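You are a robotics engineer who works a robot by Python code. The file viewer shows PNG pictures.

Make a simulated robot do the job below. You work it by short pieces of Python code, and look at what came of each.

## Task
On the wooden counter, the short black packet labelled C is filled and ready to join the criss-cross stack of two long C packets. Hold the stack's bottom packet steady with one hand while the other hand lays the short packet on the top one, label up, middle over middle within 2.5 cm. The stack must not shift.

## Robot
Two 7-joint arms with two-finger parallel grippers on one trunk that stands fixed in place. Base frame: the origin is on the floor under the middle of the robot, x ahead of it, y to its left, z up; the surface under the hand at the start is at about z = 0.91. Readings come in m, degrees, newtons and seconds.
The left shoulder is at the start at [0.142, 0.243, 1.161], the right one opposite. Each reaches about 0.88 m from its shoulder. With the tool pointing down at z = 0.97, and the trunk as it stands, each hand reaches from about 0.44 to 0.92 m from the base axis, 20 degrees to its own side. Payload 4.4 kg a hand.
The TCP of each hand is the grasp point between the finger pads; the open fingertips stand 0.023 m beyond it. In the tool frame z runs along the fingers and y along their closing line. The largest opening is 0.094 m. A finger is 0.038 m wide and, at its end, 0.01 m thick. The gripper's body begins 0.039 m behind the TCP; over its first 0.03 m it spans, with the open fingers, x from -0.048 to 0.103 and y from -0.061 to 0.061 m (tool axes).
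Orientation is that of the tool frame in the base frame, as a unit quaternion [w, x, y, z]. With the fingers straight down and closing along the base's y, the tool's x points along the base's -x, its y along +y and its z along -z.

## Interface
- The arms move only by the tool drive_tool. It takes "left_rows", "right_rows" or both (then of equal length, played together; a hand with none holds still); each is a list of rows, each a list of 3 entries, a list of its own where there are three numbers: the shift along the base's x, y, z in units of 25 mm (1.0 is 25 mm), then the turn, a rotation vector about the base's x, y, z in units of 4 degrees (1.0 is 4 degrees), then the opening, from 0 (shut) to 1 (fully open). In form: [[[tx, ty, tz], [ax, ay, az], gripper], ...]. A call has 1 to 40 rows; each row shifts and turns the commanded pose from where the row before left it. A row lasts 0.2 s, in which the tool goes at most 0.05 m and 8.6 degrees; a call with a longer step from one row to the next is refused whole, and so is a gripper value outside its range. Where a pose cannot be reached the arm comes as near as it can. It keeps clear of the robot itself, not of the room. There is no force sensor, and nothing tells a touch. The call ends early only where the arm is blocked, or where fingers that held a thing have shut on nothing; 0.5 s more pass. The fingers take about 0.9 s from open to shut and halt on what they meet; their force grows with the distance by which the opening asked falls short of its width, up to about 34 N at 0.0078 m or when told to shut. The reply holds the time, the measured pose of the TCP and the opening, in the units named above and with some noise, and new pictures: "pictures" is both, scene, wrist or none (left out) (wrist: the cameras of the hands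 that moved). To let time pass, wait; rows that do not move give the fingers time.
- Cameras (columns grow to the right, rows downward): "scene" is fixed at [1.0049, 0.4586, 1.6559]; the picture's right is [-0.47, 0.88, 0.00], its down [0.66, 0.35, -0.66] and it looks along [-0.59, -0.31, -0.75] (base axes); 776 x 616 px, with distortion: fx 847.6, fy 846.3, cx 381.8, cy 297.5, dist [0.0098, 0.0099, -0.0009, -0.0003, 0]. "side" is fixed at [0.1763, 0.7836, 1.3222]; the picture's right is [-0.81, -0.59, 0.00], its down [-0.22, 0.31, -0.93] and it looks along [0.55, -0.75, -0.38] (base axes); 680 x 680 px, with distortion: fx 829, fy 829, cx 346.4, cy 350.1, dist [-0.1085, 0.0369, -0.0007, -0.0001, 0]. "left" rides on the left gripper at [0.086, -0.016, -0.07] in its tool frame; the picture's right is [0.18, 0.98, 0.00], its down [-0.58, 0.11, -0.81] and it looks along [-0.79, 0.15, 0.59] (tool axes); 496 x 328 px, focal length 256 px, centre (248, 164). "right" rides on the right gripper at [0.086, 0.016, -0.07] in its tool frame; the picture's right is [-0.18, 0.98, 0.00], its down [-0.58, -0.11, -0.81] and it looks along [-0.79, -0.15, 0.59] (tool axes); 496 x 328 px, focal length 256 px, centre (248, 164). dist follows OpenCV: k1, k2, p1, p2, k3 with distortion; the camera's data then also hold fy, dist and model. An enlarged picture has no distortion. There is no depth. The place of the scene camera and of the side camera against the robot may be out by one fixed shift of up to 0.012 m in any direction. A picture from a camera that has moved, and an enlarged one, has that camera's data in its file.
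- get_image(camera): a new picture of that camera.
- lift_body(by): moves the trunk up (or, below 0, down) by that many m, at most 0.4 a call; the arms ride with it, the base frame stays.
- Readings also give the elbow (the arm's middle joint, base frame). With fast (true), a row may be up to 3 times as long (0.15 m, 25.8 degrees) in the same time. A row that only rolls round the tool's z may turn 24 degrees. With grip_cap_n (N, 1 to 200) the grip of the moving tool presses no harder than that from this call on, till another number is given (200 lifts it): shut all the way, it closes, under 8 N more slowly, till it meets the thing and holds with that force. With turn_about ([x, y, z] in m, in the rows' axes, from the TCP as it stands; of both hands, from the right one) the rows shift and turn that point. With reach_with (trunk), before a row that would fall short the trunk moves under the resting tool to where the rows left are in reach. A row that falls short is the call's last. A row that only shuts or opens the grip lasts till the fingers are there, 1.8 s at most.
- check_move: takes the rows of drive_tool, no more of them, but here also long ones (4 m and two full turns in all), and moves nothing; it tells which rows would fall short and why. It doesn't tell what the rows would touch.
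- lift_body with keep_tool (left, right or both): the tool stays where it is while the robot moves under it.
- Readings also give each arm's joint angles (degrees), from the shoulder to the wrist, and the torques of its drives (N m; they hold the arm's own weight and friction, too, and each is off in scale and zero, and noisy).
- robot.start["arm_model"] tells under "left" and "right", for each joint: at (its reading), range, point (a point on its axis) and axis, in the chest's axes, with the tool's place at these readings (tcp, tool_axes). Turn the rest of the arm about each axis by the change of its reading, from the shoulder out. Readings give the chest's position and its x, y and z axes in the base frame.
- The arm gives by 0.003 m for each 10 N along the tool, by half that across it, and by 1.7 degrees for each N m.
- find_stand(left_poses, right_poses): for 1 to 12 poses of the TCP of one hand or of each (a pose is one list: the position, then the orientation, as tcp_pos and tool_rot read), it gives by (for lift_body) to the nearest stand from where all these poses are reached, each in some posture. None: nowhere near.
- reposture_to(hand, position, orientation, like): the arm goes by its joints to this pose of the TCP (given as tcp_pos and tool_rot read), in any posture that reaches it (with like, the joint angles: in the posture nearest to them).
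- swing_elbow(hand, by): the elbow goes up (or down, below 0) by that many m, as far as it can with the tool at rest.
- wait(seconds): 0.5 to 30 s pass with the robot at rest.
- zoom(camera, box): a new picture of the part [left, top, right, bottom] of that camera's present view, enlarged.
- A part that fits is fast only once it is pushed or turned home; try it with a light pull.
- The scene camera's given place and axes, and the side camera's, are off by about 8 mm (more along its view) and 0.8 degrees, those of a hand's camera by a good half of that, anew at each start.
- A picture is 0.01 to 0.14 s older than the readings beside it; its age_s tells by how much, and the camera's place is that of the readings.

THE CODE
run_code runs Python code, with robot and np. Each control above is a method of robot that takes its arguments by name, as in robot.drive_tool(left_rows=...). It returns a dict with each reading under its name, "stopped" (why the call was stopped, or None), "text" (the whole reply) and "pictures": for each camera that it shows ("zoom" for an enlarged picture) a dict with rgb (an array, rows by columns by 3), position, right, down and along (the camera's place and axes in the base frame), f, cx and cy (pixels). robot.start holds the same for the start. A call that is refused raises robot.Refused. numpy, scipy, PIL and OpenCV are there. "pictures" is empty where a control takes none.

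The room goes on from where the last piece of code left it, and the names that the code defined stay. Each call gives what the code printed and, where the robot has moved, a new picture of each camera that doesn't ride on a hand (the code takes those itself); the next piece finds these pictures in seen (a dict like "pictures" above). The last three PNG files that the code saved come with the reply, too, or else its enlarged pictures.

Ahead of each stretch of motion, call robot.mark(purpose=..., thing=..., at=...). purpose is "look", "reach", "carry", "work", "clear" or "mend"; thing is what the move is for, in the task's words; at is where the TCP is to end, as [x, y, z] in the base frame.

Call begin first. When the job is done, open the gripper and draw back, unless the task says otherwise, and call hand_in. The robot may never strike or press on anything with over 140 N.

Request:
begin()

```text
The code runs in /workdir/runs/start0.
t: 0.0
left_tcp_pos: [0.4747, 0.4196, 1.204]
left_tool_rot: [0.0, 0.0, 1.0, 0.0]
left_gripper_width: 0.0939
left_joint angles: [45.3, 120.4, -13.3, 117.4, 122.3, -90.6, 30.1]
left_joint torques: [7.64, 15.87, 8.17, -6.21, 0.12, 0.23, -0.25]
left_elbow: [0.1637, 0.571, 1.3474]
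right_tcp_pos: [0.5265, -0.0503, 1.2332]
right_tool_rot: [0.0, 0.0, 1.0, 0.0]
right_gripper_width: 0.094
right_joint angles: [117.0, 53.8, -60.7, 109.4, -66.4, 103.3, -93.5]
right_joint torques: [22.26, 3.57, 8.47, -5.25, -0.39, 0.57, 0.24]
right_elbow: [0.4785, -0.3789, 1.3022]
trunk travel left (down, up): [-0.173, 0.215]
chest position: [0.1071, -0.0009, 1.166]
chest axes: [[0.9559, 0.0, -0.2936], [0.0, 1.0, 0.0], [0.2936, 0.0, 0.9559]]
at 0 s; pictures: scene, side
```

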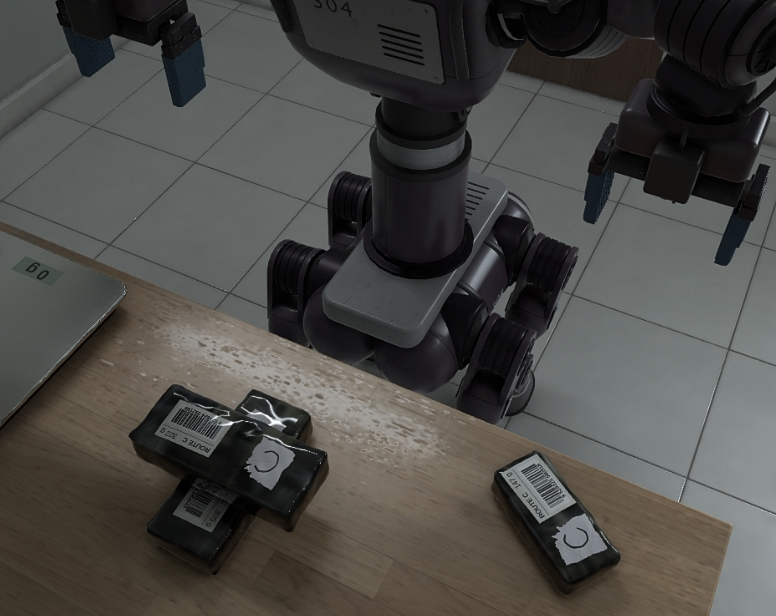

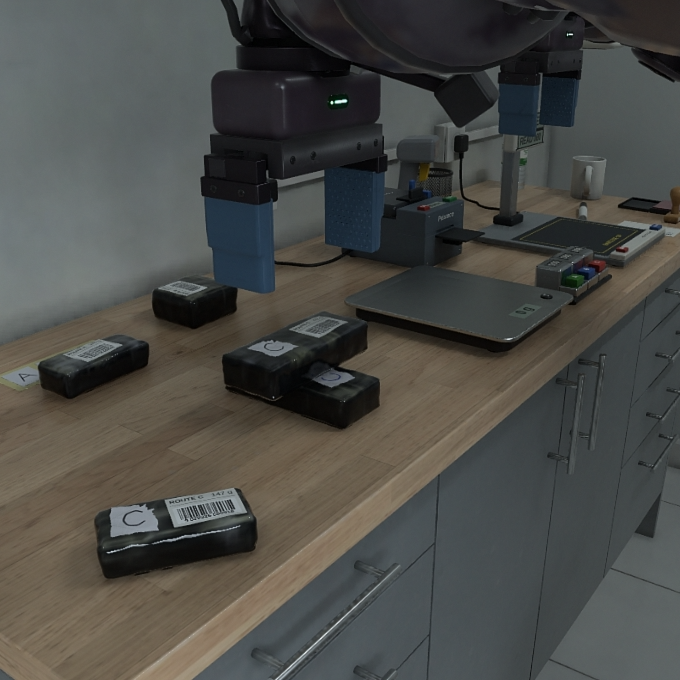

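```python
from PIL import Image
import json
print(robot.start.keys())
for k,v in robot.start['pictures'].items():
    print(k,{a:b for a,b in v.items() if a!='rgb'})
print(robot.start['arm_model'])
def sv(p,name,g=1.0):
    a=p['rgb'].astype(float)
    a=255*(a/255)**g
    Image.fromarray(a.astype(np.uint8)).save(name)
z1=robot.zoom(camera='scene',box=[110,360,350,590])['pictures']['zoom']
z2=robot.zoom(camera='scene',box=[465,430,645,610])['pictures']['zoom']
z3=robot.zoom(camera='side',box=[205,280,395,450])['pictures']['zoom']
z4=robot.zoom(camera='side',box=[80,450,275,610])['pictures']['zoom']
for z in (z1,z2,z3,z4): print(z['rgb'].shape,{a:b for a,b in z.items() if a!='rgb'})
sv(z1,'z1.png',.6);sv(z2,'z2.png',.6);sv(z3,'z3.png',.6);
```

```text
dict_keys(['stopped', 'text', 't', 'left_tcp_pos', 'left_tool_rot', 'left_gripper_width', 'left_joint angles', 'left_joint torques', 'left_elbow', 'right_tcp_pos', 'right_tool_rot', 'right_gripper_width', 'right_joint angles', 'right_joint torques', 'right_elbow', 'trunk travel left (down, up)', 'chest position', 'chest axes', 'pictures', 'arm_model'])
scene {'position': array([1.0049, 0.4586, 1.6559]), 'right': array([-0.4695,  0.8829,  0.    ]), 'down': array([ 0.661 ,  0.3515, -0.663 ]), 'along': array([-0.5854, -0.3113, -0.7486]), 'f': 847.6, 'cx': 381.8, 'cy': 297.5, 'fy': 846.3, 'dist': array([ 0.0098,  0.0099, -0.0009, -0.0003,  0.    ]), 'model': 'radial', 'age_s': 0.118}
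right {'position': array([ 0.4406, -0.0345,  1.3025]), 'right': array([1.855e-01, 9.826e-01, 9.000e-04]), 'down': array([ 0.5803, -0.1103,  0.8069]), 'along': array([ 0.793 , -0.1492, -0.5907]), 'f': 255.5, 'cx': 248.0, 'cy': 164.0, 'age_s': 0.022}
left {'position': array([0.3889, 0.4046, 1.2726]), 'right': array([-0.1832,  0.983 ,  0.0011]), 'down': array([0.5817, 0.1075, 0.8063]), 'along': array([ 0.7925,  0.1483, -0.5915]), 'f': 255.5, 'cx': 248.0, 'cy': 164.0, 'age_s': 0.024}
side {'position': array([0.1763, 0.7836, 1.3222]), 'right': array([-0.8068, -0.5908,  0.    ]), 'down': array([-0.2242,  0.3061, -0.9252]), 'along': array([ 0.5466, -0.7465, -0.3794]), 'f': 829.0, 'cx': 346.4, 'cy': 350.1, 'fy': 829.0, 'dist': array([-1.085e-01,  3.690e-02, -7.000e-04, -1.000e-04,  0.000e+00]), 'model': 'radial', 'age_s': 0.059}
{'left': {'at': [45.34, 120.37, -13.32, 117.38, 122.27, -90.62, 30.14], 'range': [[-66.0, 170.0], [-23.0, 147.0], [-147.0, 147.0], [2.0, 144.0], [-164.0, 164.0], [-115.0, 115.0], [-172.0, 172.0]], 'point': [[0.02, 0.1708, 0.0], [0.0355, 0.2429, 0.0062], [0.0173, 0.342, 0.0557], [0.0016, 0.57, 0.1879], [0.1004, 0.5378, 0.2372], [0.2939, 0.4198, 0.2994], [0.3101, 0.4198, 0.2468]], 'axis': [[0.0, -0.9553, -0.2955], [0.7029, -0.2102, 0.6796], [0.1622, -0.8828, -0.4408], [0.5121, 0.4571, -0.7272], [-0.8235, 0.5018, -0.2645], [-0.4797, -0.865, -0.1473], [-0.2938, 0.0001, 0.9559]], 'slides': [False, False, False, False, False, False, False], 'tcp': [0.3415, 0.4198, 0.1445], 'tool_axes': [[-0.9559, -0.0004, -0.2938], [-0.0003, 1.0, -0.0002], [0.2938, -0.0001, -0.9559]]}, 'right': {'at': [117.05, 53.85, -60.66, 109.35, -66.35, 103.28, -93.54], 'range': [[-66.0, 170.0], [-23.0, 147.0], [-147.0, 147.0], [2.0, 144.0], [-164.0, 164.0], [-115.0, 115.0], [-172.0, 172.0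]], 'point': [[0.02, -0.1708, 0.0], [0.0395, -0.2354, 0.0304], [0.1197, -0.2873, 0.0893], [0.3146, -0.3811, 0.2407], [0.3374, -0.2784, 0.2873], [0.3352, -0.0501, 0.3431], [0.3513, -0.0501, 0.2906]], 'axis': [[0.0, -0.9553, 0.2955], [0.4547, -0.2632, -0.8509], [0.7145, -0.4626, 0.5249], [-0.6569, -0.1853, 0.7308], [-0.0096, 0.9713, 0.2377], [-0.9541, 0.0622, -0.2929], [0.2935, 0.0004, -0.956]], 'slides': [False, False, False, False, False, False, False], 'tcp': [0.3827, -0.0501, 0.1883], 'tool_axes': [[-0.956, 0.0004, -0.2935], [0.0003, 1.0, 0.0005], [0.2935, 0.0004, -0.956]]}}
(616, 776, 3) {'position': array([1.0049, 0.4586, 1.6559]), 'right': array([-0.4695,  0.8829,  0.    ]), 'down': array([ 0.661 ,  0.3515, -0.663 ]), 'along': array([-0.5854, -0.3113, -0.7486]), 'f': 2266.2, 'cx': 793.2, 'cy': -167.4, 'age_s': 0.118}
(616, 776, 3) {'position': array([1.0049, 0.4586, 1.6559]), 'right': array([-0.4695,  0.8829,  0.    ]), 'down': array([ 0.661 ,  0.3515, -0.663 ]), 'along': array([-0.5854, -0.3113, -0.7486]), 'f': 2896.9, 'cx': -203.6, 'cy': -453.6, 'age_s': 0.118}
(680, 680, 3) {'position': array([0.1763, 0.7836, 1.3222]), 'right': array([-0.8068, -0.5908,  0.    ]), 'down': array([-0.2242,  0.3061, -0.9252]), 'along': array([ 0.5466, -0.7465, -0.3794]), 'f': 2954.3, 'cx': 506.2, 'cy': 286.3, 'age_s': 0.059}
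(680, 680, 3) {'position': array([0.1763, 0.7836, 1.3222]), 'right': array([-0.8068, -0.5908,  0.    ]), 'down': array([-0.2242,  0.3061, -0.9252]), 'along': array([ 0.5466, -0.7465, -0.3794]), 'f': 2808.5, 'cx': 922.3, 'cy': -280.0, 'age_s': 0.059}
at 0 s; pictures: z1.png, z2.png, z3.png
```

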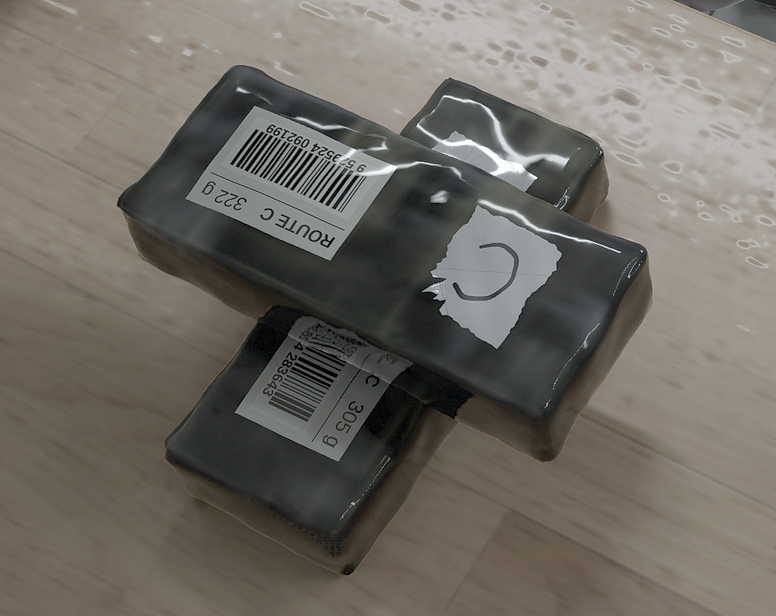

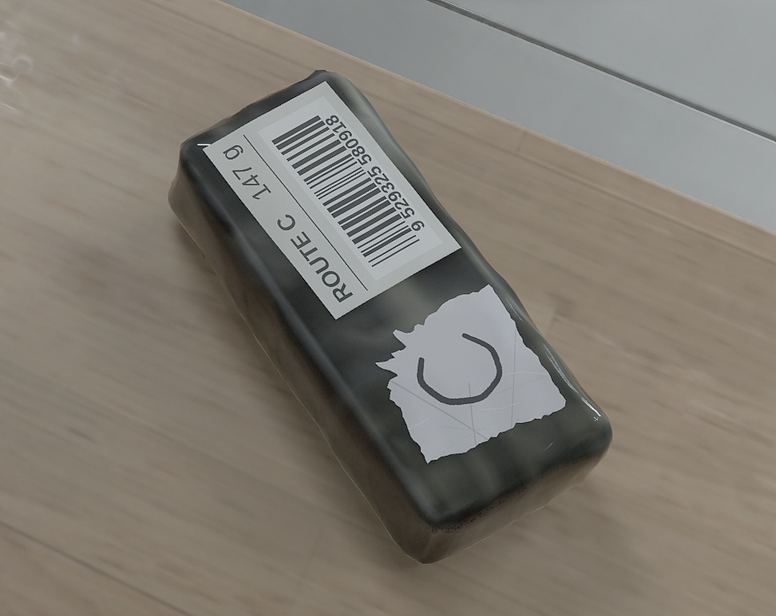

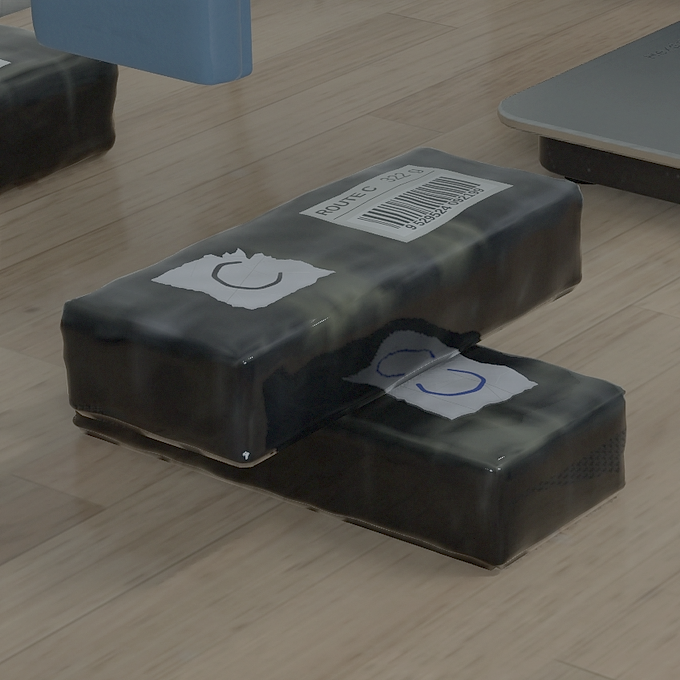

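```python
sv(z4,'z4.png',.6)
pl=robot.get_image(camera='left')['pictures']['left']
pr=robot.get_image(camera='right')['pictures']['right']
for p,n in((pl,'l.png'),(pr,'r.png')):
    Image.fromarray((255*(p['rgb']/255)**.7).astype(np.uint8)).resize((992,656),Image.BICUBIC).save(n)
```

```text
at 0 s; pictures: z4.png, l.png, r.png
```

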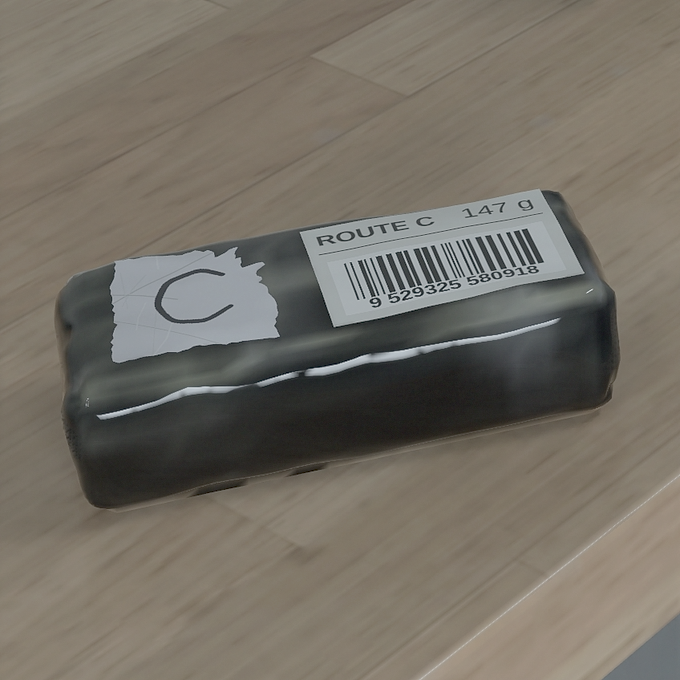

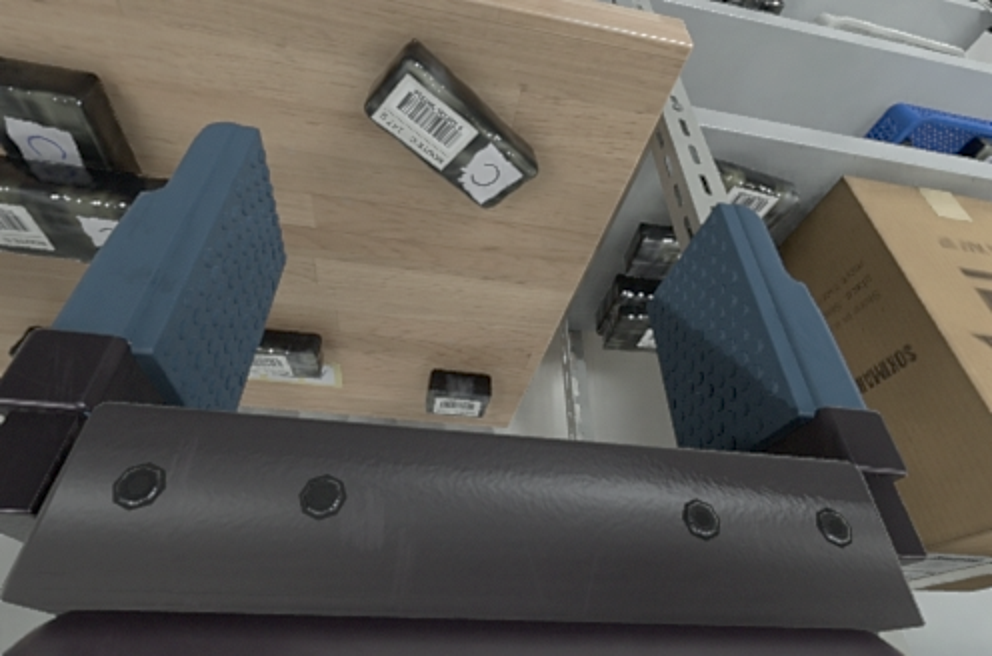

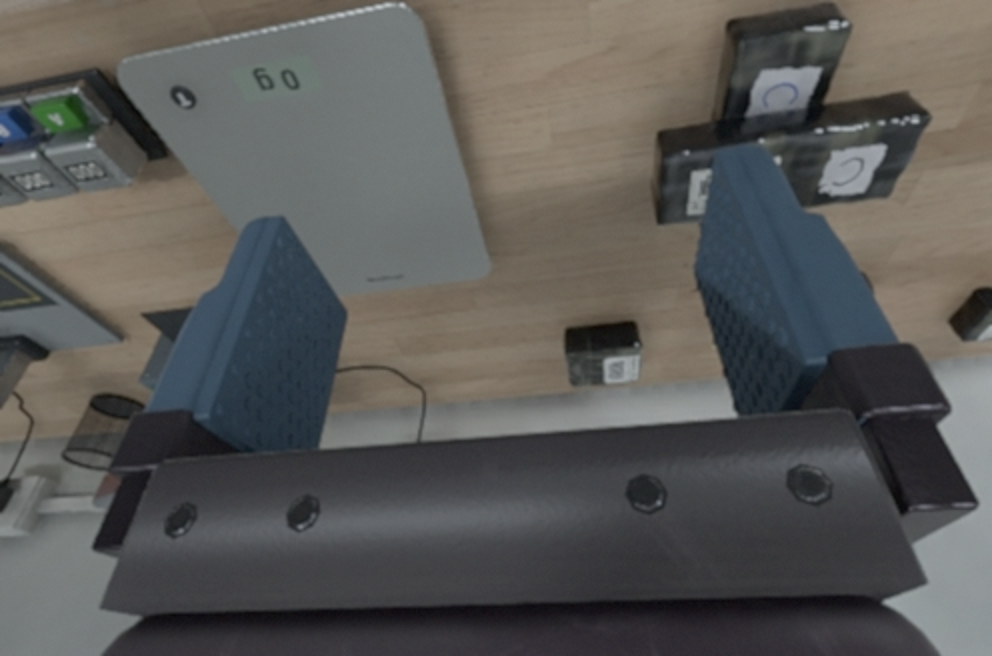

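```python
def ray(p,uv):
    d=p['along']+p['right']*(uv[0]-p['cx'])/p['f']+p['down']*(uv[1]-p['cy'])/p.get('fy',p['f'])
    return np.array(p['position']),d/np.linalg.norm(d)
def tri(obs):
    A=np.zeros((3,3));b=np.zeros(3);rs=[]
    for p,uv in obs:
        o,d=ray(p,uv);M=np.eye(3)-np.outer(d,d);A+=M;b+=M@o;rs.append((o,M))
    x=np.linalg.solve(A,b)
    return x.round(4),[round(float(np.linalg.norm(M@(x-o))),4) for o,M in rs]
def onz(p,uv,z):
    o,d=ray(p,uv);return (o+d*(z-o[2])/d[2]).round(4)
def proj(p,X):
    v=np.array(X)-p['position'];return np.array([p['cx']+p['f']*(v@p['right'])/(v@p['along']),p['cy']+p.get('fy',p['f'])*(v@p['down'])/(v@p['along'])])
for a,b in [((336,320),(301,232)),((204,149),(541,190)),((326,82),(584,273)),((462,248),(334,327))]:
    print(tri([(z2,a),(z4,b)]))
for a,b in [((331,260),(299,213)),((186,199),(409,165)),((254,106),(513,185)),((395,166),(406,242))]:
    print(tri([(z1,a),(z3,b)]))
z5=robot.zoom(camera='left',box=[165,10,285,110])['pictures']['zoom']
z6=robot.zoom(camera='right',box=[310,0,480,120])['pictures']['zoom']
z7=robot.zoom(camera='left',box=[0,20,130,140])['pictures']['zoom']
for p,n in((z5,'z5.png'),(z6,'z6.png'),(z7,'z7.png')):
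    print(p['rgb'].shape)
    Image.fromarray((255*(p['rgb']/255)**.7).astype(np.uint8)).resize((992,656),Image.BICUBIC).save(n)
```

```text
(array([0.6296, 0.4162, 0.9593]), [0.003, 0.003])
(array([0.5985, 0.3668, 0.9577]), [0.0024, 0.0024])
(array([0.5641, 0.3888, 0.9591]), [0.0023, 0.0023])
(array([0.5945, 0.4382, 0.9593]), [0.0029, 0.0029])
(array([0.7293, 0.1375, 0.9981]), [0.0011, 0.0011])
(array([0.7322, 0.079 , 0.996 ]), [0.001, 0.001])
(array([0.6914, 0.0774, 0.9978]), [0.0008, 0.0008])
(array([0.6888, 0.1354, 0.9976]), [0.0006, 0.0006])
(328, 496, 3)
(328, 496, 3)
(328, 496, 3)
at 0 s; pictures: z5.png, z6.png, z7.png
```

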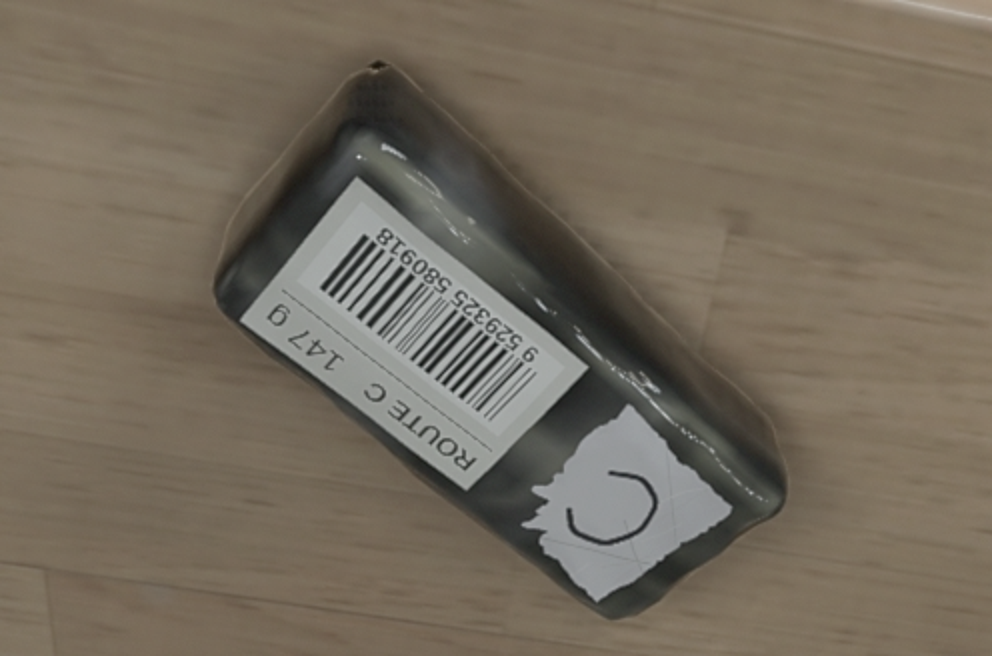

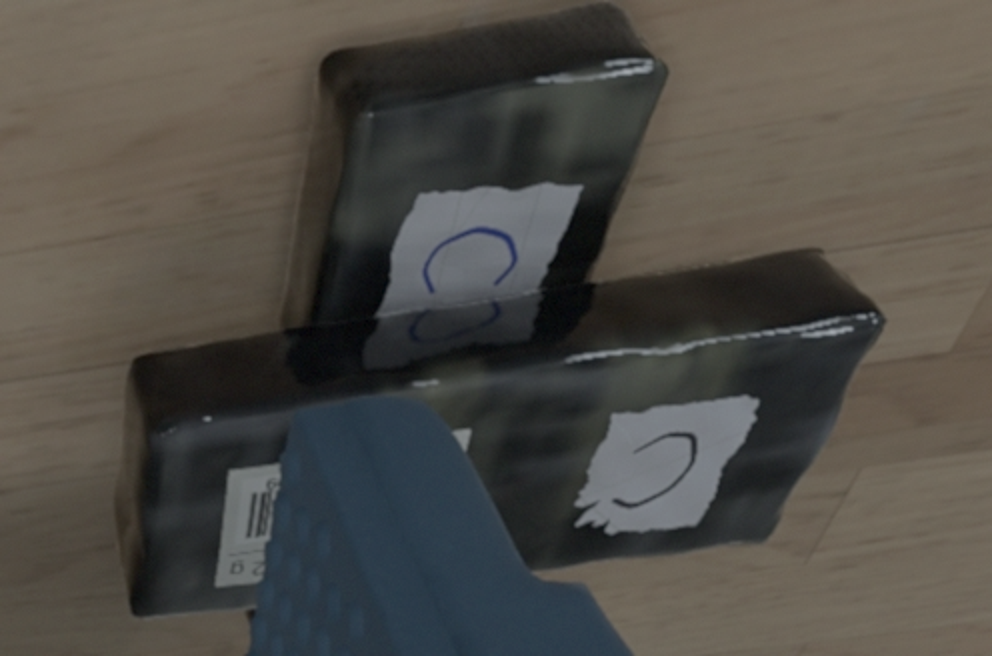

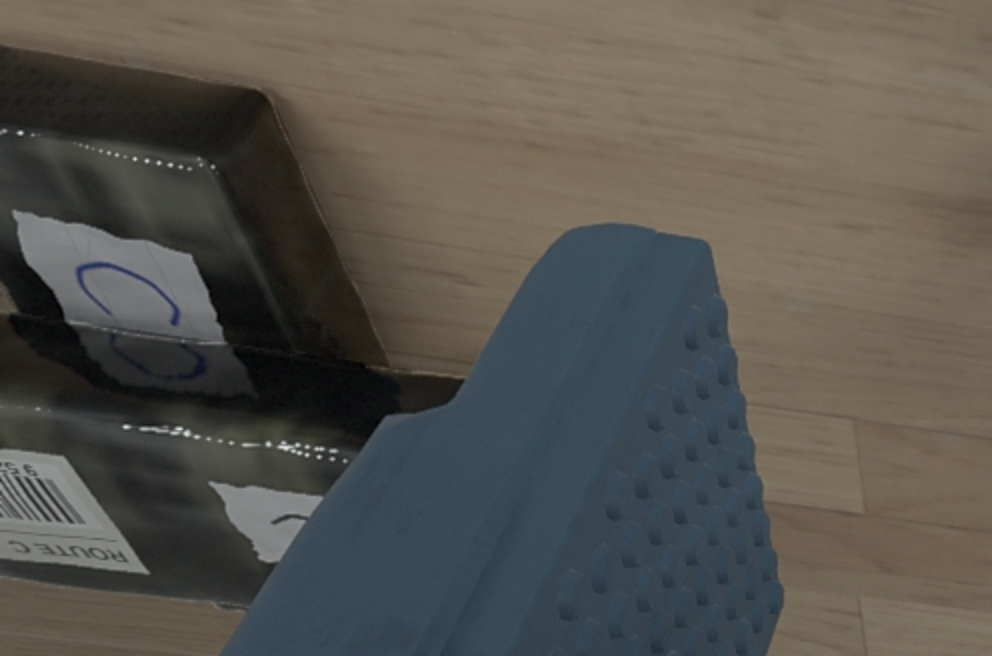

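```python
f1=robot.zoom(camera='scene',box=[560,140,776,290])['pictures']['zoom']
f2=robot.zoom(camera='scene',box=[45,0,225,130])['pictures']['zoom']
f3=robot.zoom(camera='side',box=[190,120,400,310])['pictures']['zoom']
f4=robot.zoom(camera='side',box=[480,40,600,160])['pictures']['zoom']
from PIL import ImageDraw
def ov(p,pts,name,g=.6,s=1):
    im=Image.fromarray((255*(p['rgb']/255)**g).astype(np.uint8))
    im=im.resize((im.width*s,im.height*s),Image.BICUBIC);d=ImageDraw.Draw(im)
    for X in pts:
        u=proj(p,X)*s;d.ellipse([u[0]-2,u[1]-2,u[0]+2,u[1]+2],outline=(255,0,0))
    im.save(name)
def tips(t): return [np.array(t)+[sx*.019,sy*w,-.023] for sx in(-1,1) for sy in (-1,1) for w in (.047,.057)]
L0=robot.start['left_tcp_pos'];R0=robot.start['right_tcp_pos']
ov(f1,tips(L0),'f1.png');ov(f2,tips(R0),'f2.png');ov(f3,tips(L0),'f3.png')
```

```text
at 0 s; pictures: f1.png, f2.png, f3.png
```

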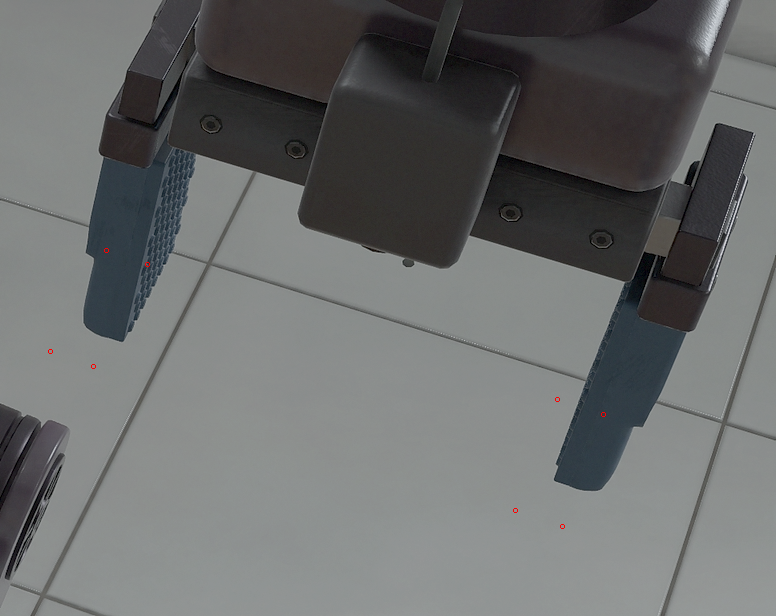

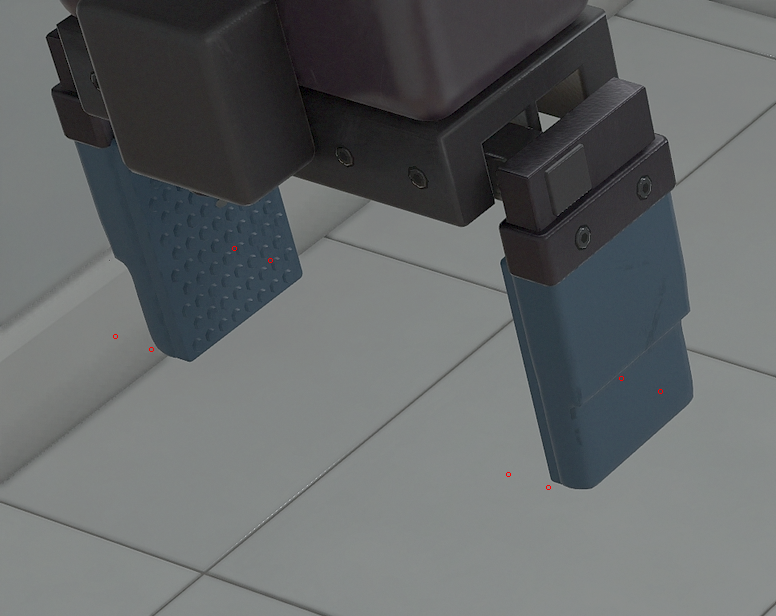

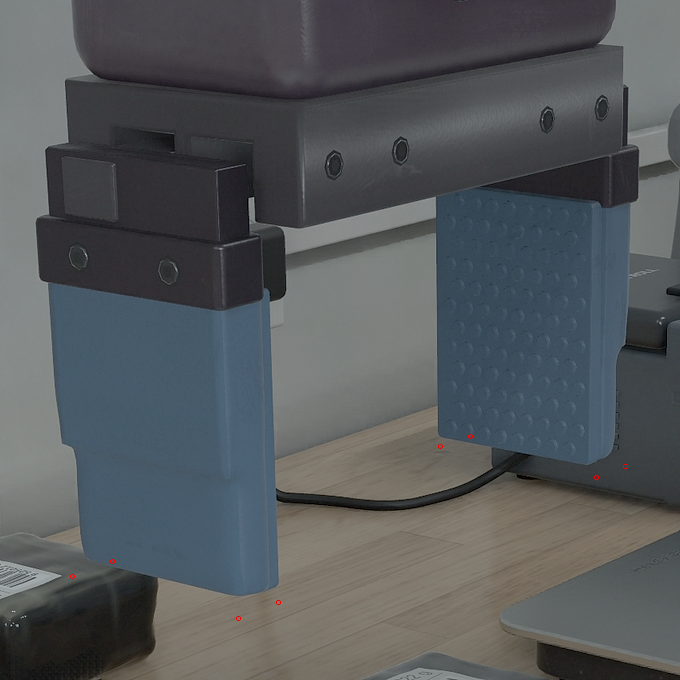

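```python
ov(f4,tips(R0),'f4.png');ov(pl,tips(L0),'l.png',.7,2);ov(pr,tips(R0),'r.png',.7,2)
```

```text
at 0 s; pictures: f4.png, l.png, r.png
```

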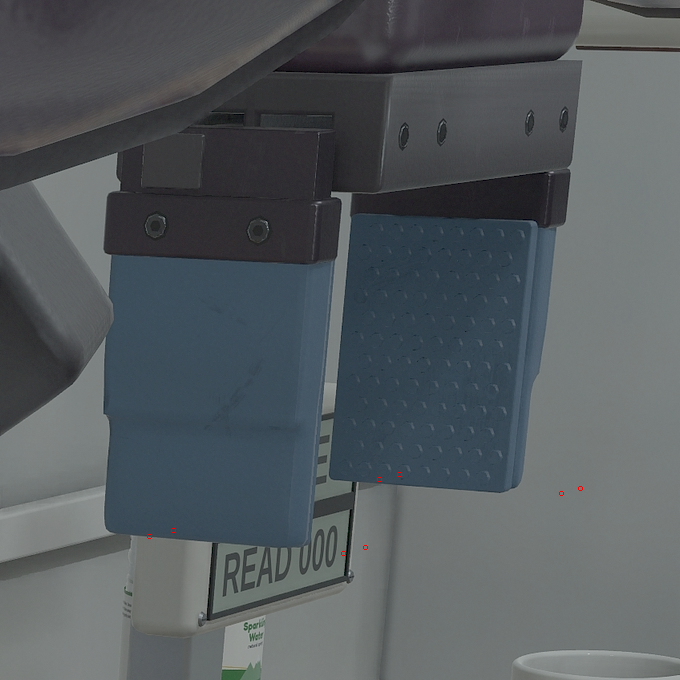

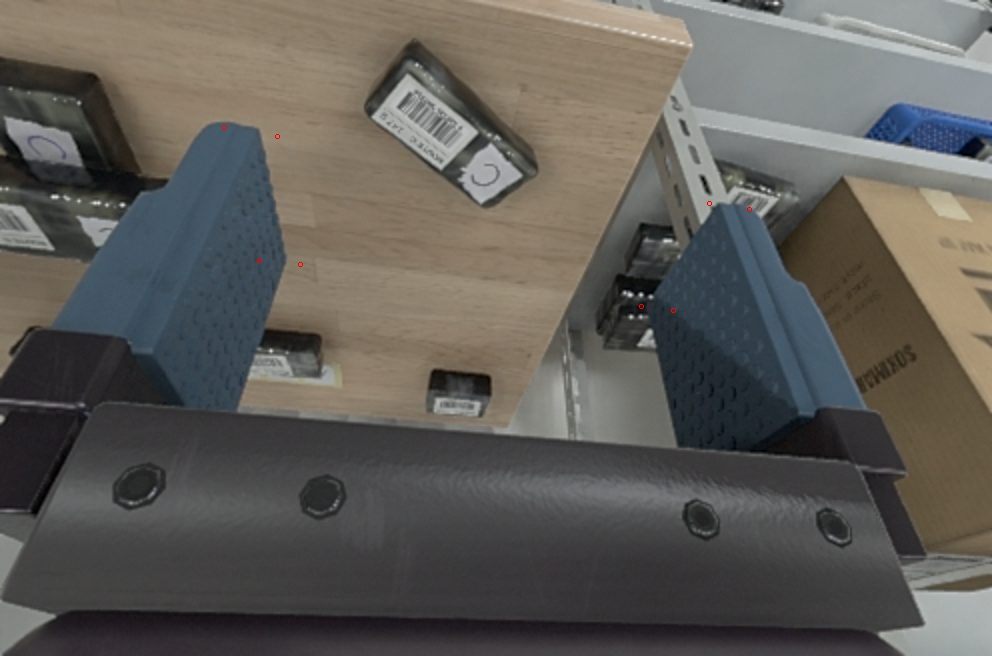

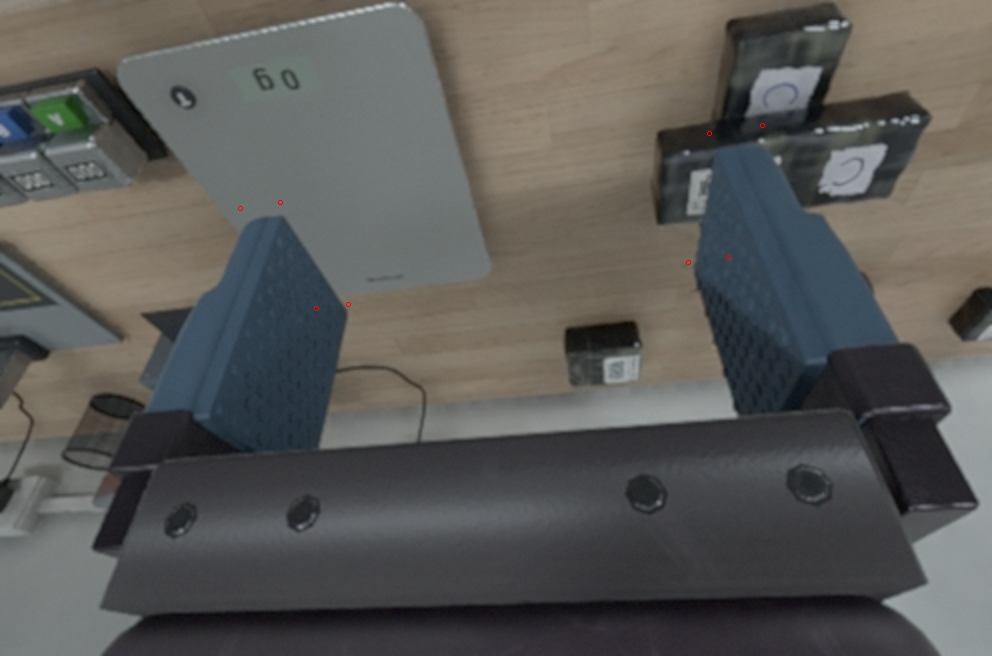

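```python
from scipy.optimize import least_squares
from scipy.spatial.transform import Rotation as Rot
h=lambda u:(u[0]/2,u[1]/2)
cams=['scene','side','left','right']
pts={
'S1':[('scene',z2,(336,320)),('side',z4,(301,232)),('left',z5,h((468,490)))],
'S2':[('scene',z2,(204,149)),('side',z4,(541,190)),('left',z5,h((241,321)))],
'S3':[('scene',z2,(326,82)),('side',z4,(584,273)),('left',z5,h((358,177)))],
'S4':[('scene',z2,(462,248)),('side',z4,(334,327)),('left',z5,h((588,367)))],
'S5':[('scene',z2,(491,284)),('side',z4,(280,335)),('left',z5,h((630,403)))],
'S6':[('scene',z2,(567,403)),('side',z4,(112,362)),('left',z5,h((733,510)))],
'S7':[('scene',z2,(427,463)),('side',z4,(115,261)),('left',z5,h((597,602)))],
'T1':[('scene',z1,(331,260)),('side',z3,(299,213)),('left',z7,h((150,573)))],
'T2':[('scene',z1,(186,199)),('side',z3,(409,165)),('right',z6,h((215,587)))],
'T3':[('scene',z1,(254,106)),('side',z3,(513,185)),('right',z6,h((229,469)))],
'T4':[('scene',z1,(395,166)),('side',z3,(406,242)),('left',z7,h((63,456))),('right',z6,h((471,429)))],
'C1':[('scene',z1,(478,205)),('side',z3,(336,271)),('right',z6,h((610,413))),('left',z7,h((209,482)))],
'C2':[('scene',z1,(563,252)),('side',z3,(254,309)),('right',z6,h((759,396)))],
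'C3':[('scene',z1,(497,349)),('side',z3,(150,280)),('right',z6,h((697,526)))],
'B1':[('scene',z1,(455,130)),('side',z3,(538,384)),('right',z6,h((417,193))),('left',z7,h((12,211)))],
'B2':[('scene',z1,(537,177)),('side',z3,(452,419)),('right',z6,h((584,185))),('left',z7,h((191,254)))],
}
L0=np.array(L0);R0=np.array(R0)
tipobs=[('scene',f1,L0,1,-1,(125,342)),('scene',f1,L0,1,1,(554,481)),('scene',f2,R0,1,-1,(192,362)),('scene',f2,R0,-1,-1,(303,277)),('scene',f2,R0,1,1,(552,481)),
('side',f3,L0,-1,1,(278,587)),('side',f3,L0,-1,-1,(589,465)),('side',f3,L0,1,-1,(438,436)),('side',f4,R0,-1,1,(309,545)),('side',f4,R0,-1,-1,(503,493)),('side',f4,R0,1,-1,(329,479)),
('left',pl,L0,-1,-1,h((258,128))),('left',pl,L0,1,-1,h((286,260))),('left',pl,L0,-1,1,h((718,203))),('left',pl,L0,1,1,h((648,305))),
('right',pr,R0,-1,-1,h((283,216))),('right',pr,R0,1,-1,h((348,315))),('right',pr,R0,-1,1,h((716,150))),('right',pr,R0,1,1,h((695,273)))]
bolt=[('left',pl,L0,-1,i,h(u)) for i,u in enumerate([(139,486),(322,497),(701,519),(834,527)])]+[('right',pr,R0,-1,i,h(u)) for i,u in enumerate([(181,519),(303,512),(646,494),(809,484)])]+\
[('side',f3,L0,-1,3-i,u) for i,u in enumerate([(334,164),(400,150),(547,119),(601,107)])]+[('side',f4,R0,-1,3-i,u) for i,u in enumerate([(404,135),(442,132),(529,123),(563,119)])]+\
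[('scene',f1,L0,1,i,u) for i,u in enumerate([(210,123),(295,149),(510,213),(601,239)])]+[('scene',f2,R0,1,2,(344,157)),('scene',f2,R0,1,3,(418,177))]
def corr(p,c):
    B=np.array([p['right'],p['down'],p['along']]).T
    B2=B@Rot.from_rotvec(c[3:6]).as_matrix()
    q=dict(p);q['position']=p['position']+B@c[:3];q['right'],q['down'],q['along']=B2.T
    return q
names=list(pts)
def unpack(x):
    return {c:x[6*i:6*i+6] for i,c in enumerate(cams)},x[24:31],{n:x[31+3*i:34+3*i] for i,n in enumerate(names)}
def err(p,X,uv,s):
    d=(X-p['position'])@p['along'];return (proj(p,X)-uv)*d/p['f']/s
def res(x):
    C,g,P=unpack(x);r=[]
    for c in cams:
        s=(.01,.014) if c in('scene','side') else (.004,.008)
        r+=list(C[c][:3]/s[0])+list(C[c][3:]/s[1])
    r+=list((g[:3]-[.019,.0478,.023])/.0007)
    for n in names:
        for c,p,uv in pts[n]: r+=list(err(corr(p,C[c]),P[n],uv,.0005))
    for c,p,T,sx,sy,uv in tipobs: r+=list(err(corr(p,C[c]),T+[sx*g[0],sy*g[1],-g[2]],uv,.001))
    for c,p,T,sx,i,uv in bolt: r+=list(err(corr(p,C[c]),T+[sx*g[3],[-g[5],-g[4],g[4],g[5]][i],g[6]],uv,.0007))
    return np.array(r)
x0=np.r_[np.zeros(24),[.019,.0478,.023,.02,.02,.04,.05],np.concatenate([tri([(p,u) for c,p,u in pts[n]])[0] for n in names])]
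so=least_squares(res,x0,x_scale=.001);C,g,P=unpack(so.x)
np.set_printoptions(precision=4,suppress=True)
print(np.sqrt(np.mean(so.fun**2)),np.abs(so.fun).max());print(C,g)
for n in names:print(n,P[n])
```

```text
0.34433951574634414 1.531795197958761
{'scene': array([-0.0041,  0.0063, -0.0035,  0.0055, -0.0064,  0.0136]), 'side': array([-0.0051,  0.0038, -0.0153, -0.0006,  0.012 ,  0.0033]), 'left': array([ 0.0007, -0.0004,  0.0045, -0.0036,  0.0008, -0.0035]), 'right': array([-0.001 , -0.0021, -0.001 ,  0.0024,  0.0019, -0.0036])} [0.0186 0.0479 0.0229 0.0262 0.0216 0.0393 0.0484]
S1 [0.6351 0.4097 0.9482]
S2 [0.6029 0.359  0.9465]
S3 [0.5678 0.3815 0.9471]
S4 [0.5997 0.4321 0.9474]
S5 [0.6065 0.4423 0.948 ]
S6 [0.6299 0.4709 0.9477]
S7 [0.6618 0.4441 0.9481]
T1 [0.7327 0.1245 0.9899]
T2 [0.735  0.0643 0.988 ]
T3 [0.693  0.0629 0.9892]
T4 [0.6911 0.1227 0.9892]
C1 [0.692  0.1567 0.9901]
C2 [0.6941 0.1924 0.9893]
C3 [0.7352 0.1925 0.9892]
B1 [0.6481 0.1126 0.9484]
B2 [0.6522 0.152  0.9502]
at 0 s; pictures: none, as the robot has not moved
```

```python
Z1,Z2=corr(z1,C['scene']),corr(z2,C['scene']);Z3,Z4=corr(z3,C['side']),corr(z4,C['side']);Z5,Z7=corr(z5,C['left']),corr(z7,C['left']);Z6=corr(z6,C['right'])
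print('top',[onz(Z1,u,.986) for u in[(238,63),(649,248),(548,424),(116,203)]])
print('top side',[onz(Z3,u,.986) for u in[(62,303),(245,362),(582,183),(422,146)]])
print('bot',[onz(Z1,u,.946) for u in[(448,77),(605,145),(338,542),(163,442)]])
print('bot side',[onz(Z3,u,.946) for u in[(498,468),(626,390)]],[onz(Z3,u,.91) for u in[(497,572),(626,490),(72,428)]])
print('short',[onz(Z2,u,.944) for u in[(325,66),(618,430),(432,532),(178,142)]])
print('short L',[onz(Z5,h(u),.944) for u in[(355,120),(792,503),(612,623),(210,298)]], onz(Z5,h((378,60)),.91))
print('short side',[onz(Z4,u,.91) for u in[(95,512),(614,405)]])
print(tri([(Z3,(497,572)),(Z7,h((268,88))),(Z6,h((615,2)))]),tri([(Z4,(612,403)),(Z5,h((378,60)))]))
```

```text
top [array([0.6788, 0.0441, 0.986 ]), array([0.6776, 0.2165, 0.986 ]), array([0.749 , 0.2204, 0.986 ]), array([0.7466, 0.0427, 0.986 ])]
top side [array([0.749 , 0.2158, 0.986 ]), array([0.6767, 0.2174, 0.986 ]), array([0.6811, 0.0405, 0.986 ]), array([0.7458, 0.0423, 0.986 ])]
bot [array([0.6273, 0.0954, 0.946 ]), array([0.6266, 0.1651, 0.946 ]), array([0.8008, 0.167 , 0.946 ]), array([0.7988, 0.0932, 0.946 ])]
bot side [array([0.6264, 0.1643, 0.946 ]), array([0.6264, 0.0961, 0.946 ])] [array([0.6284, 0.1619, 0.91  ]), array([0.6275, 0.0933, 0.91  ]), array([0.8017, 0.1615, 0.91  ])]
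short [array([0.5611, 0.379 , 0.944 ]), array([0.6288, 0.4846, 0.944 ]), array([0.6764, 0.4512, 0.944 ]), array([0.6026, 0.3515, 0.944 ])]
short L [array([0.5584, 0.3803, 0.944 ]), array([0.6279, 0.4845, 0.944 ]), array([0.6713, 0.4494, 0.944 ]), array([0.6008, 0.3523, 0.944 ])] [0.5627 0.3816 0.91  ]
short side [array([0.6327, 0.4791, 0.91  ]), array([0.5626, 0.3788, 0.91  ])]
(array([0.6265, 0.1647, 0.9124]), [0.0005, 0.0006, 0.0009]) (array([0.5609, 0.3817, 0.9132]), [0.0003, 0.0003])
at 0 s; pictures: none, as the robot has not moved
```

```python
SC=corr(robot.start['pictures']['scene'],C['scene'])
print('edge',[onz(SC,u,.91) for u in[(0,222),(300,345),(730,526)]],'scale',[onz(SC,u,.935) for u in[(127,287),(0,428)]])
F1,F2,F3=corr(f1,C['scene']),corr(f2,C['scene']),corr(f3,C['side'])
def onp(p,uv,ax,val):
    o,d=ray(p,uv);return (o+d*(val-o[ax])/d[ax])
print('small box',[onp(F1,u,0,L0[0]+.048)-L0 for u in[(298,225),(455,270),(335,80),(500,120)]])
print('small box',[onp(F2,u,0,R0[0]+.048)-R0 for u in[(122,168),(250,206),(205,35)]])
g1=robot.zoom(camera='side',box=[190,0,520,310])['pictures']['zoom'];G1=corr(g1,C['side'])
ov(G1,[L0+[-x,-.016,z] for x in np.arange(-.06,.141,.02) for z in np.arange(0.04,.161,.02)],'g1.png',.5)
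g2=robot.zoom(camera='scene',box=[480,0,776,270])['pictures']['zoom'];sv(g2,'g2.png',.5)
```

```text
edge [array([ 0.535 , -0.3614,  0.91  ]), array([0.5327, 0.091 , 0.91  ]), array([0.5352, 0.5671, 0.91  ])] scale [array([ 0.5665, -0.1205,  0.935 ]), array([ 0.7784, -0.1108,  0.935 ])]
small box [array([ 0.048 , -0.0148,  0.0478]), array([0.048 , 0.0161, 0.0484]), array([ 0.048 , -0.0155,  0.0836]), array([0.048 , 0.0151, 0.0852])]
small box [array([ 0.048 , -0.0148,  0.0479]), array([0.048 , 0.0167, 0.0482]), array([0.048 , 0.0179, 0.0833])]
at 0 s; pictures: g1.png, g2.png
```

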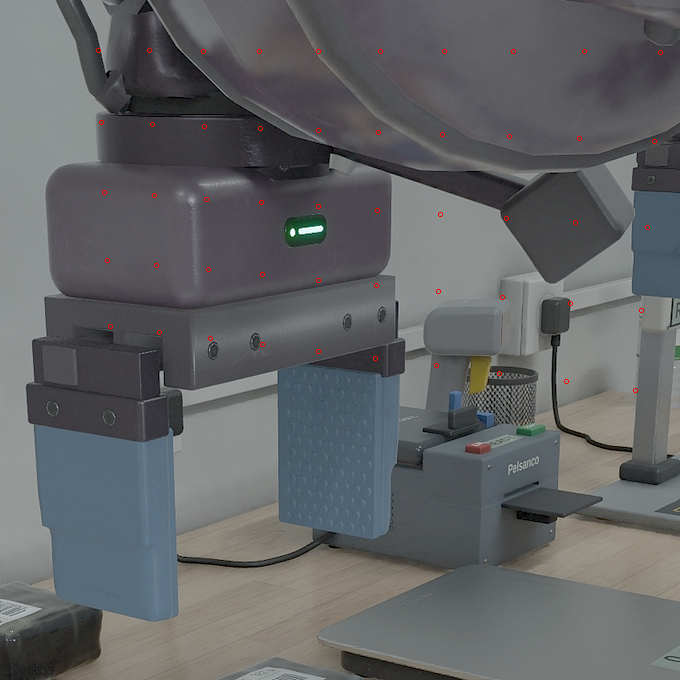

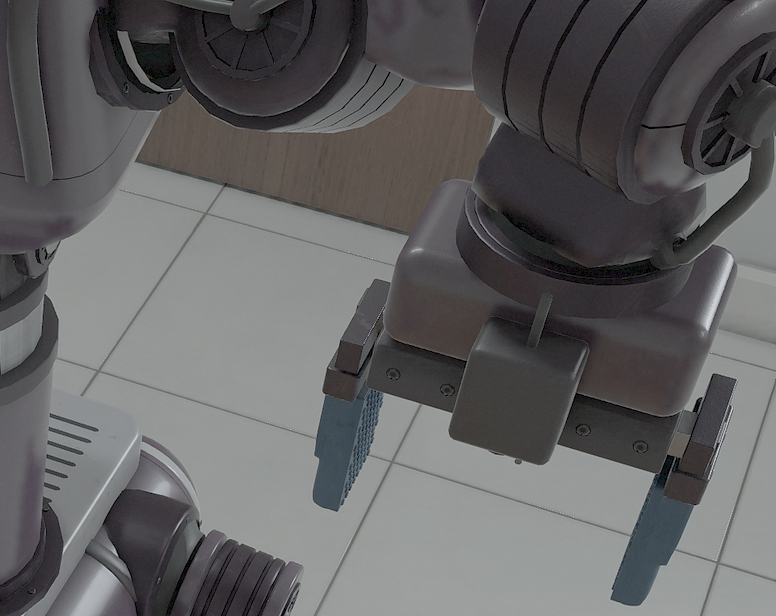

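```python
from scipy.spatial.transform import Slerp
from scipy.interpolate import make_interp_spline
from math import comb
def q2R(q): return Rot.from_quat([q[1],q[2],q[3],q[0]])
def R2q(R): q=R.as_quat();return [q[3],q[0],q[1],q[2]]
D=q2R([0,0,1,0])
def ori(yaw,th): return Rot.from_euler('z',yaw,degrees=True)*Rot.from_euler('y',-th,degrees=True)*D
print(ori(0,45).as_matrix())
cmd={'left':(L0.copy(),D),'right':(R0.copy(),D)}
def ease(n):
    t=np.linspace(0,1,n+1);return .25*t+.75*(3*t**2-2*t**3)
def path(start,ctrl,R1,n,g,rend=1.0,rbeg=0.0):
    p0,Ra=start;cp=np.array([p0]+[np.array(c,float) for c in ctrl]);k=len(cp)-1
    u=np.linspace(0,1,400);B=sum(np.outer(comb(k,i)*u**i*(1-u)**(k-i),cp[i]) for i in range(k+1))
    a=np.r_[0,np.cumsum(np.linalg.norm(np.diff(B,axis=0),axis=1))];s=ease(n)
    Pp=np.array([np.interp(s*a[-1],a,B[:,j]) for j in range(3)]).T
    w=(R1*Ra.inv()).as_rotvec();sr=np.clip((s-rbeg)/(rend-rbeg),0,1)
    return [[((Pp[i+1]-Pp[i])/.025).tolist(),(np.degrees(w)*(sr[i+1]-sr[i])/4).tolist(),g] for i in range(n)]
def lin(a,b,g): return [[((np.array(b[0])-a[0])/.025).tolist(),(np.degrees((b[1]*a[1].inv()).as_rotvec())/4).tolist(),g]]
TL=-10
Ls=[cmd['left'],(np.array([.616,.4166,1.02]),ori(56,TL)),(np.array([.616,.4166,.943]),ori(56,TL)),(np.array([.63,.39,1.07]),ori(56,TL)),(np.array([.713,.13,1.07]),ori(0,TL)),(np.array([.713,.13,1.022]),ori(0,TL)),(np.array([.713,.15,1.14]),ori(0,TL))]
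Rg=(np.array([.640,.1297,.946]),ori(0,45))
Rs=[cmd['right'],(np.array([.59,.1297,1.0]),ori(0,45)),Rg,Rg,Rg,Rg,Rg]
lr=sum([lin(a,b,1) for a,b in zip(Ls,Ls[1:])],[]);rr=sum([lin(a,b,1) for a,b in zip(Rs,Rs[1:])],[])
print(robot.check_move(left_rows=lr,right_rows=rr)['text'])
```

```text
[[-0.7071  0.      0.7071]
 [ 0.      1.      0.    ]
 [-0.7071  0.     -0.7071]]
every row is in reach
at 0 s; pictures: scene, side
```

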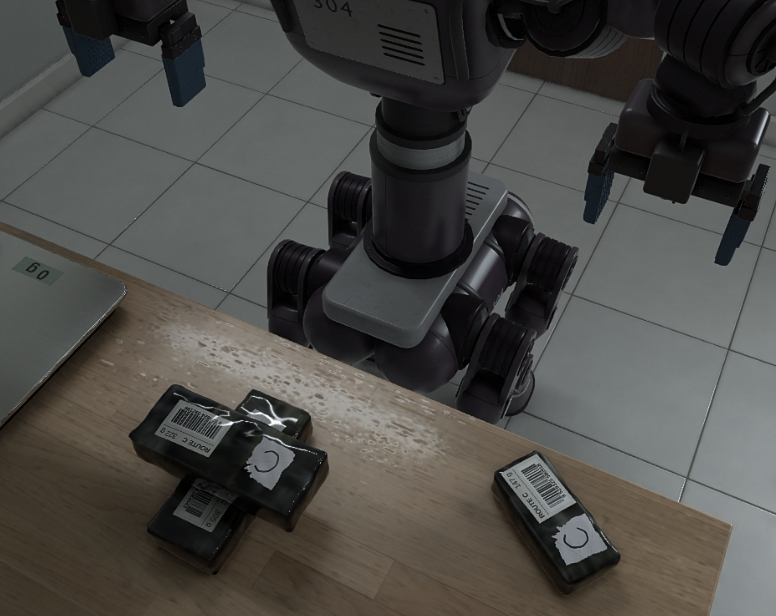

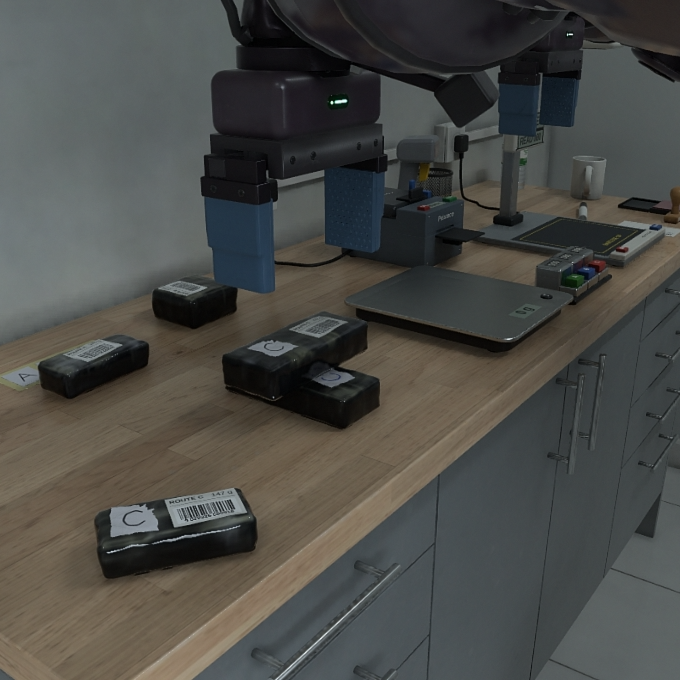

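```python
def go(n,left=None,right=None,**kw):
    a={}
    for hnd,s in(('left',left),('right',right)):
        if s: a[hnd+'_rows']=path(cmd[hnd],s['c'],s.get('R',cmd[hnd][1]),n,s['g'],s.get('rend',1.),s.get('rbeg',0.))
    t=robot.check_move(**a)['text']
    if 'every row' not in t: print(t);return None
    r=robot.drive_tool(**a,**kw)
    for hnd,s in(('left',left),('right',right)):
        if s: cmd[hnd]=(np.array(s['c'][-1],float),s.get('R',cmd[hnd][1]))
    print(r['text']);return r
robot.mark(purpose='reach',thing="short black packet labelled C (left hand) and the stack's bottom packet (right hand)",at=[.616,.4166,.943])
r=go(13,left=dict(c=[[.616,.4166,1.12],[.616,.4166,1.0]],R=ori(56,TL),g=1,rend=.95),right=dict(c=[[.55,.1297,1.07],[.598,.1297,.992]],R=ori(0,45),g=1,rend=.95))
def box(c,yaw,l,w,z0,z1):
    Rz=Rot.from_euler('z',yaw,degrees=True)
    return [np.array([c[0],c[1],z])+Rz.apply([sx*l/2,sy*w/2,0]) for z in(z0,z1) for sx,sy in((1,1),(1,-1),(-1,-1),(-1,1))]
bS=box((.616,.4166),56,.123,.053,.91,.946);bB=box((.713,.1297),0,.174,.07,.91,.947);bT=box((.713,.130),90,.174,.07,.949,.987)
pl2=robot.get_image(camera='left')['pictures']['left'];pr2=robot.get_image(camera='right')['pictures']['right']
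ov(corr(pl2,C['left']),bS+[P[n] for n in names if n[0]=='S'],'l.png',.7,2);ov(corr(pr2,C['right']),bB+bT+[P['B1'],P['B2']],'r.png',.7,2)
```

```text
t: 3.1
left_tcp_pos: [0.6163, 0.417, 0.9986]
left_tool_rot: [-0.079, -0.467, 0.88, -0.04]
left_gripper_width: 0.0939
left_joint angles: [-45.5, 138.0, 38.6, 89.5, 134.3, -61.9, 67.2]
left_joint torques: [18.32, 2.02, 7.55, -6.19, 0.29, 0.21, -0.28]
left_elbow: [0.3338, 0.5032, 1.3276]
right_tcp_pos: [0.5996, 0.1309, 0.9927]
right_tool_rot: [0.384, -0.001, 0.923, 0.001]
right_gripper_width: 0.094
right_joint angles: [112.0, 22.7, -90.4, 102.9, -132.0, 86.7, -68.8]
right_joint torques: [24.7, 5.31, 9.38, -2.59, -1.19, 0.76, 0.32]
right_elbow: [0.5286, -0.1986, 1.2041]
left joints allow a turn about the tool's z of: [240.0, -110.0]
right joints allow a turn about the tool's z of: [270.0, -120.0]
trunk travel left (down, up): [-0.173, 0.215]
chest position: [0.1074, -0.0006, 1.1656]
chest axes: [[0.9555, 0.0, -0.2948], [-0.0001, 1.0, -0.0002], [0.2948, 0.0002, 0.9555]]
at 3 s; pictures: scene, side, l.png, r.png
```

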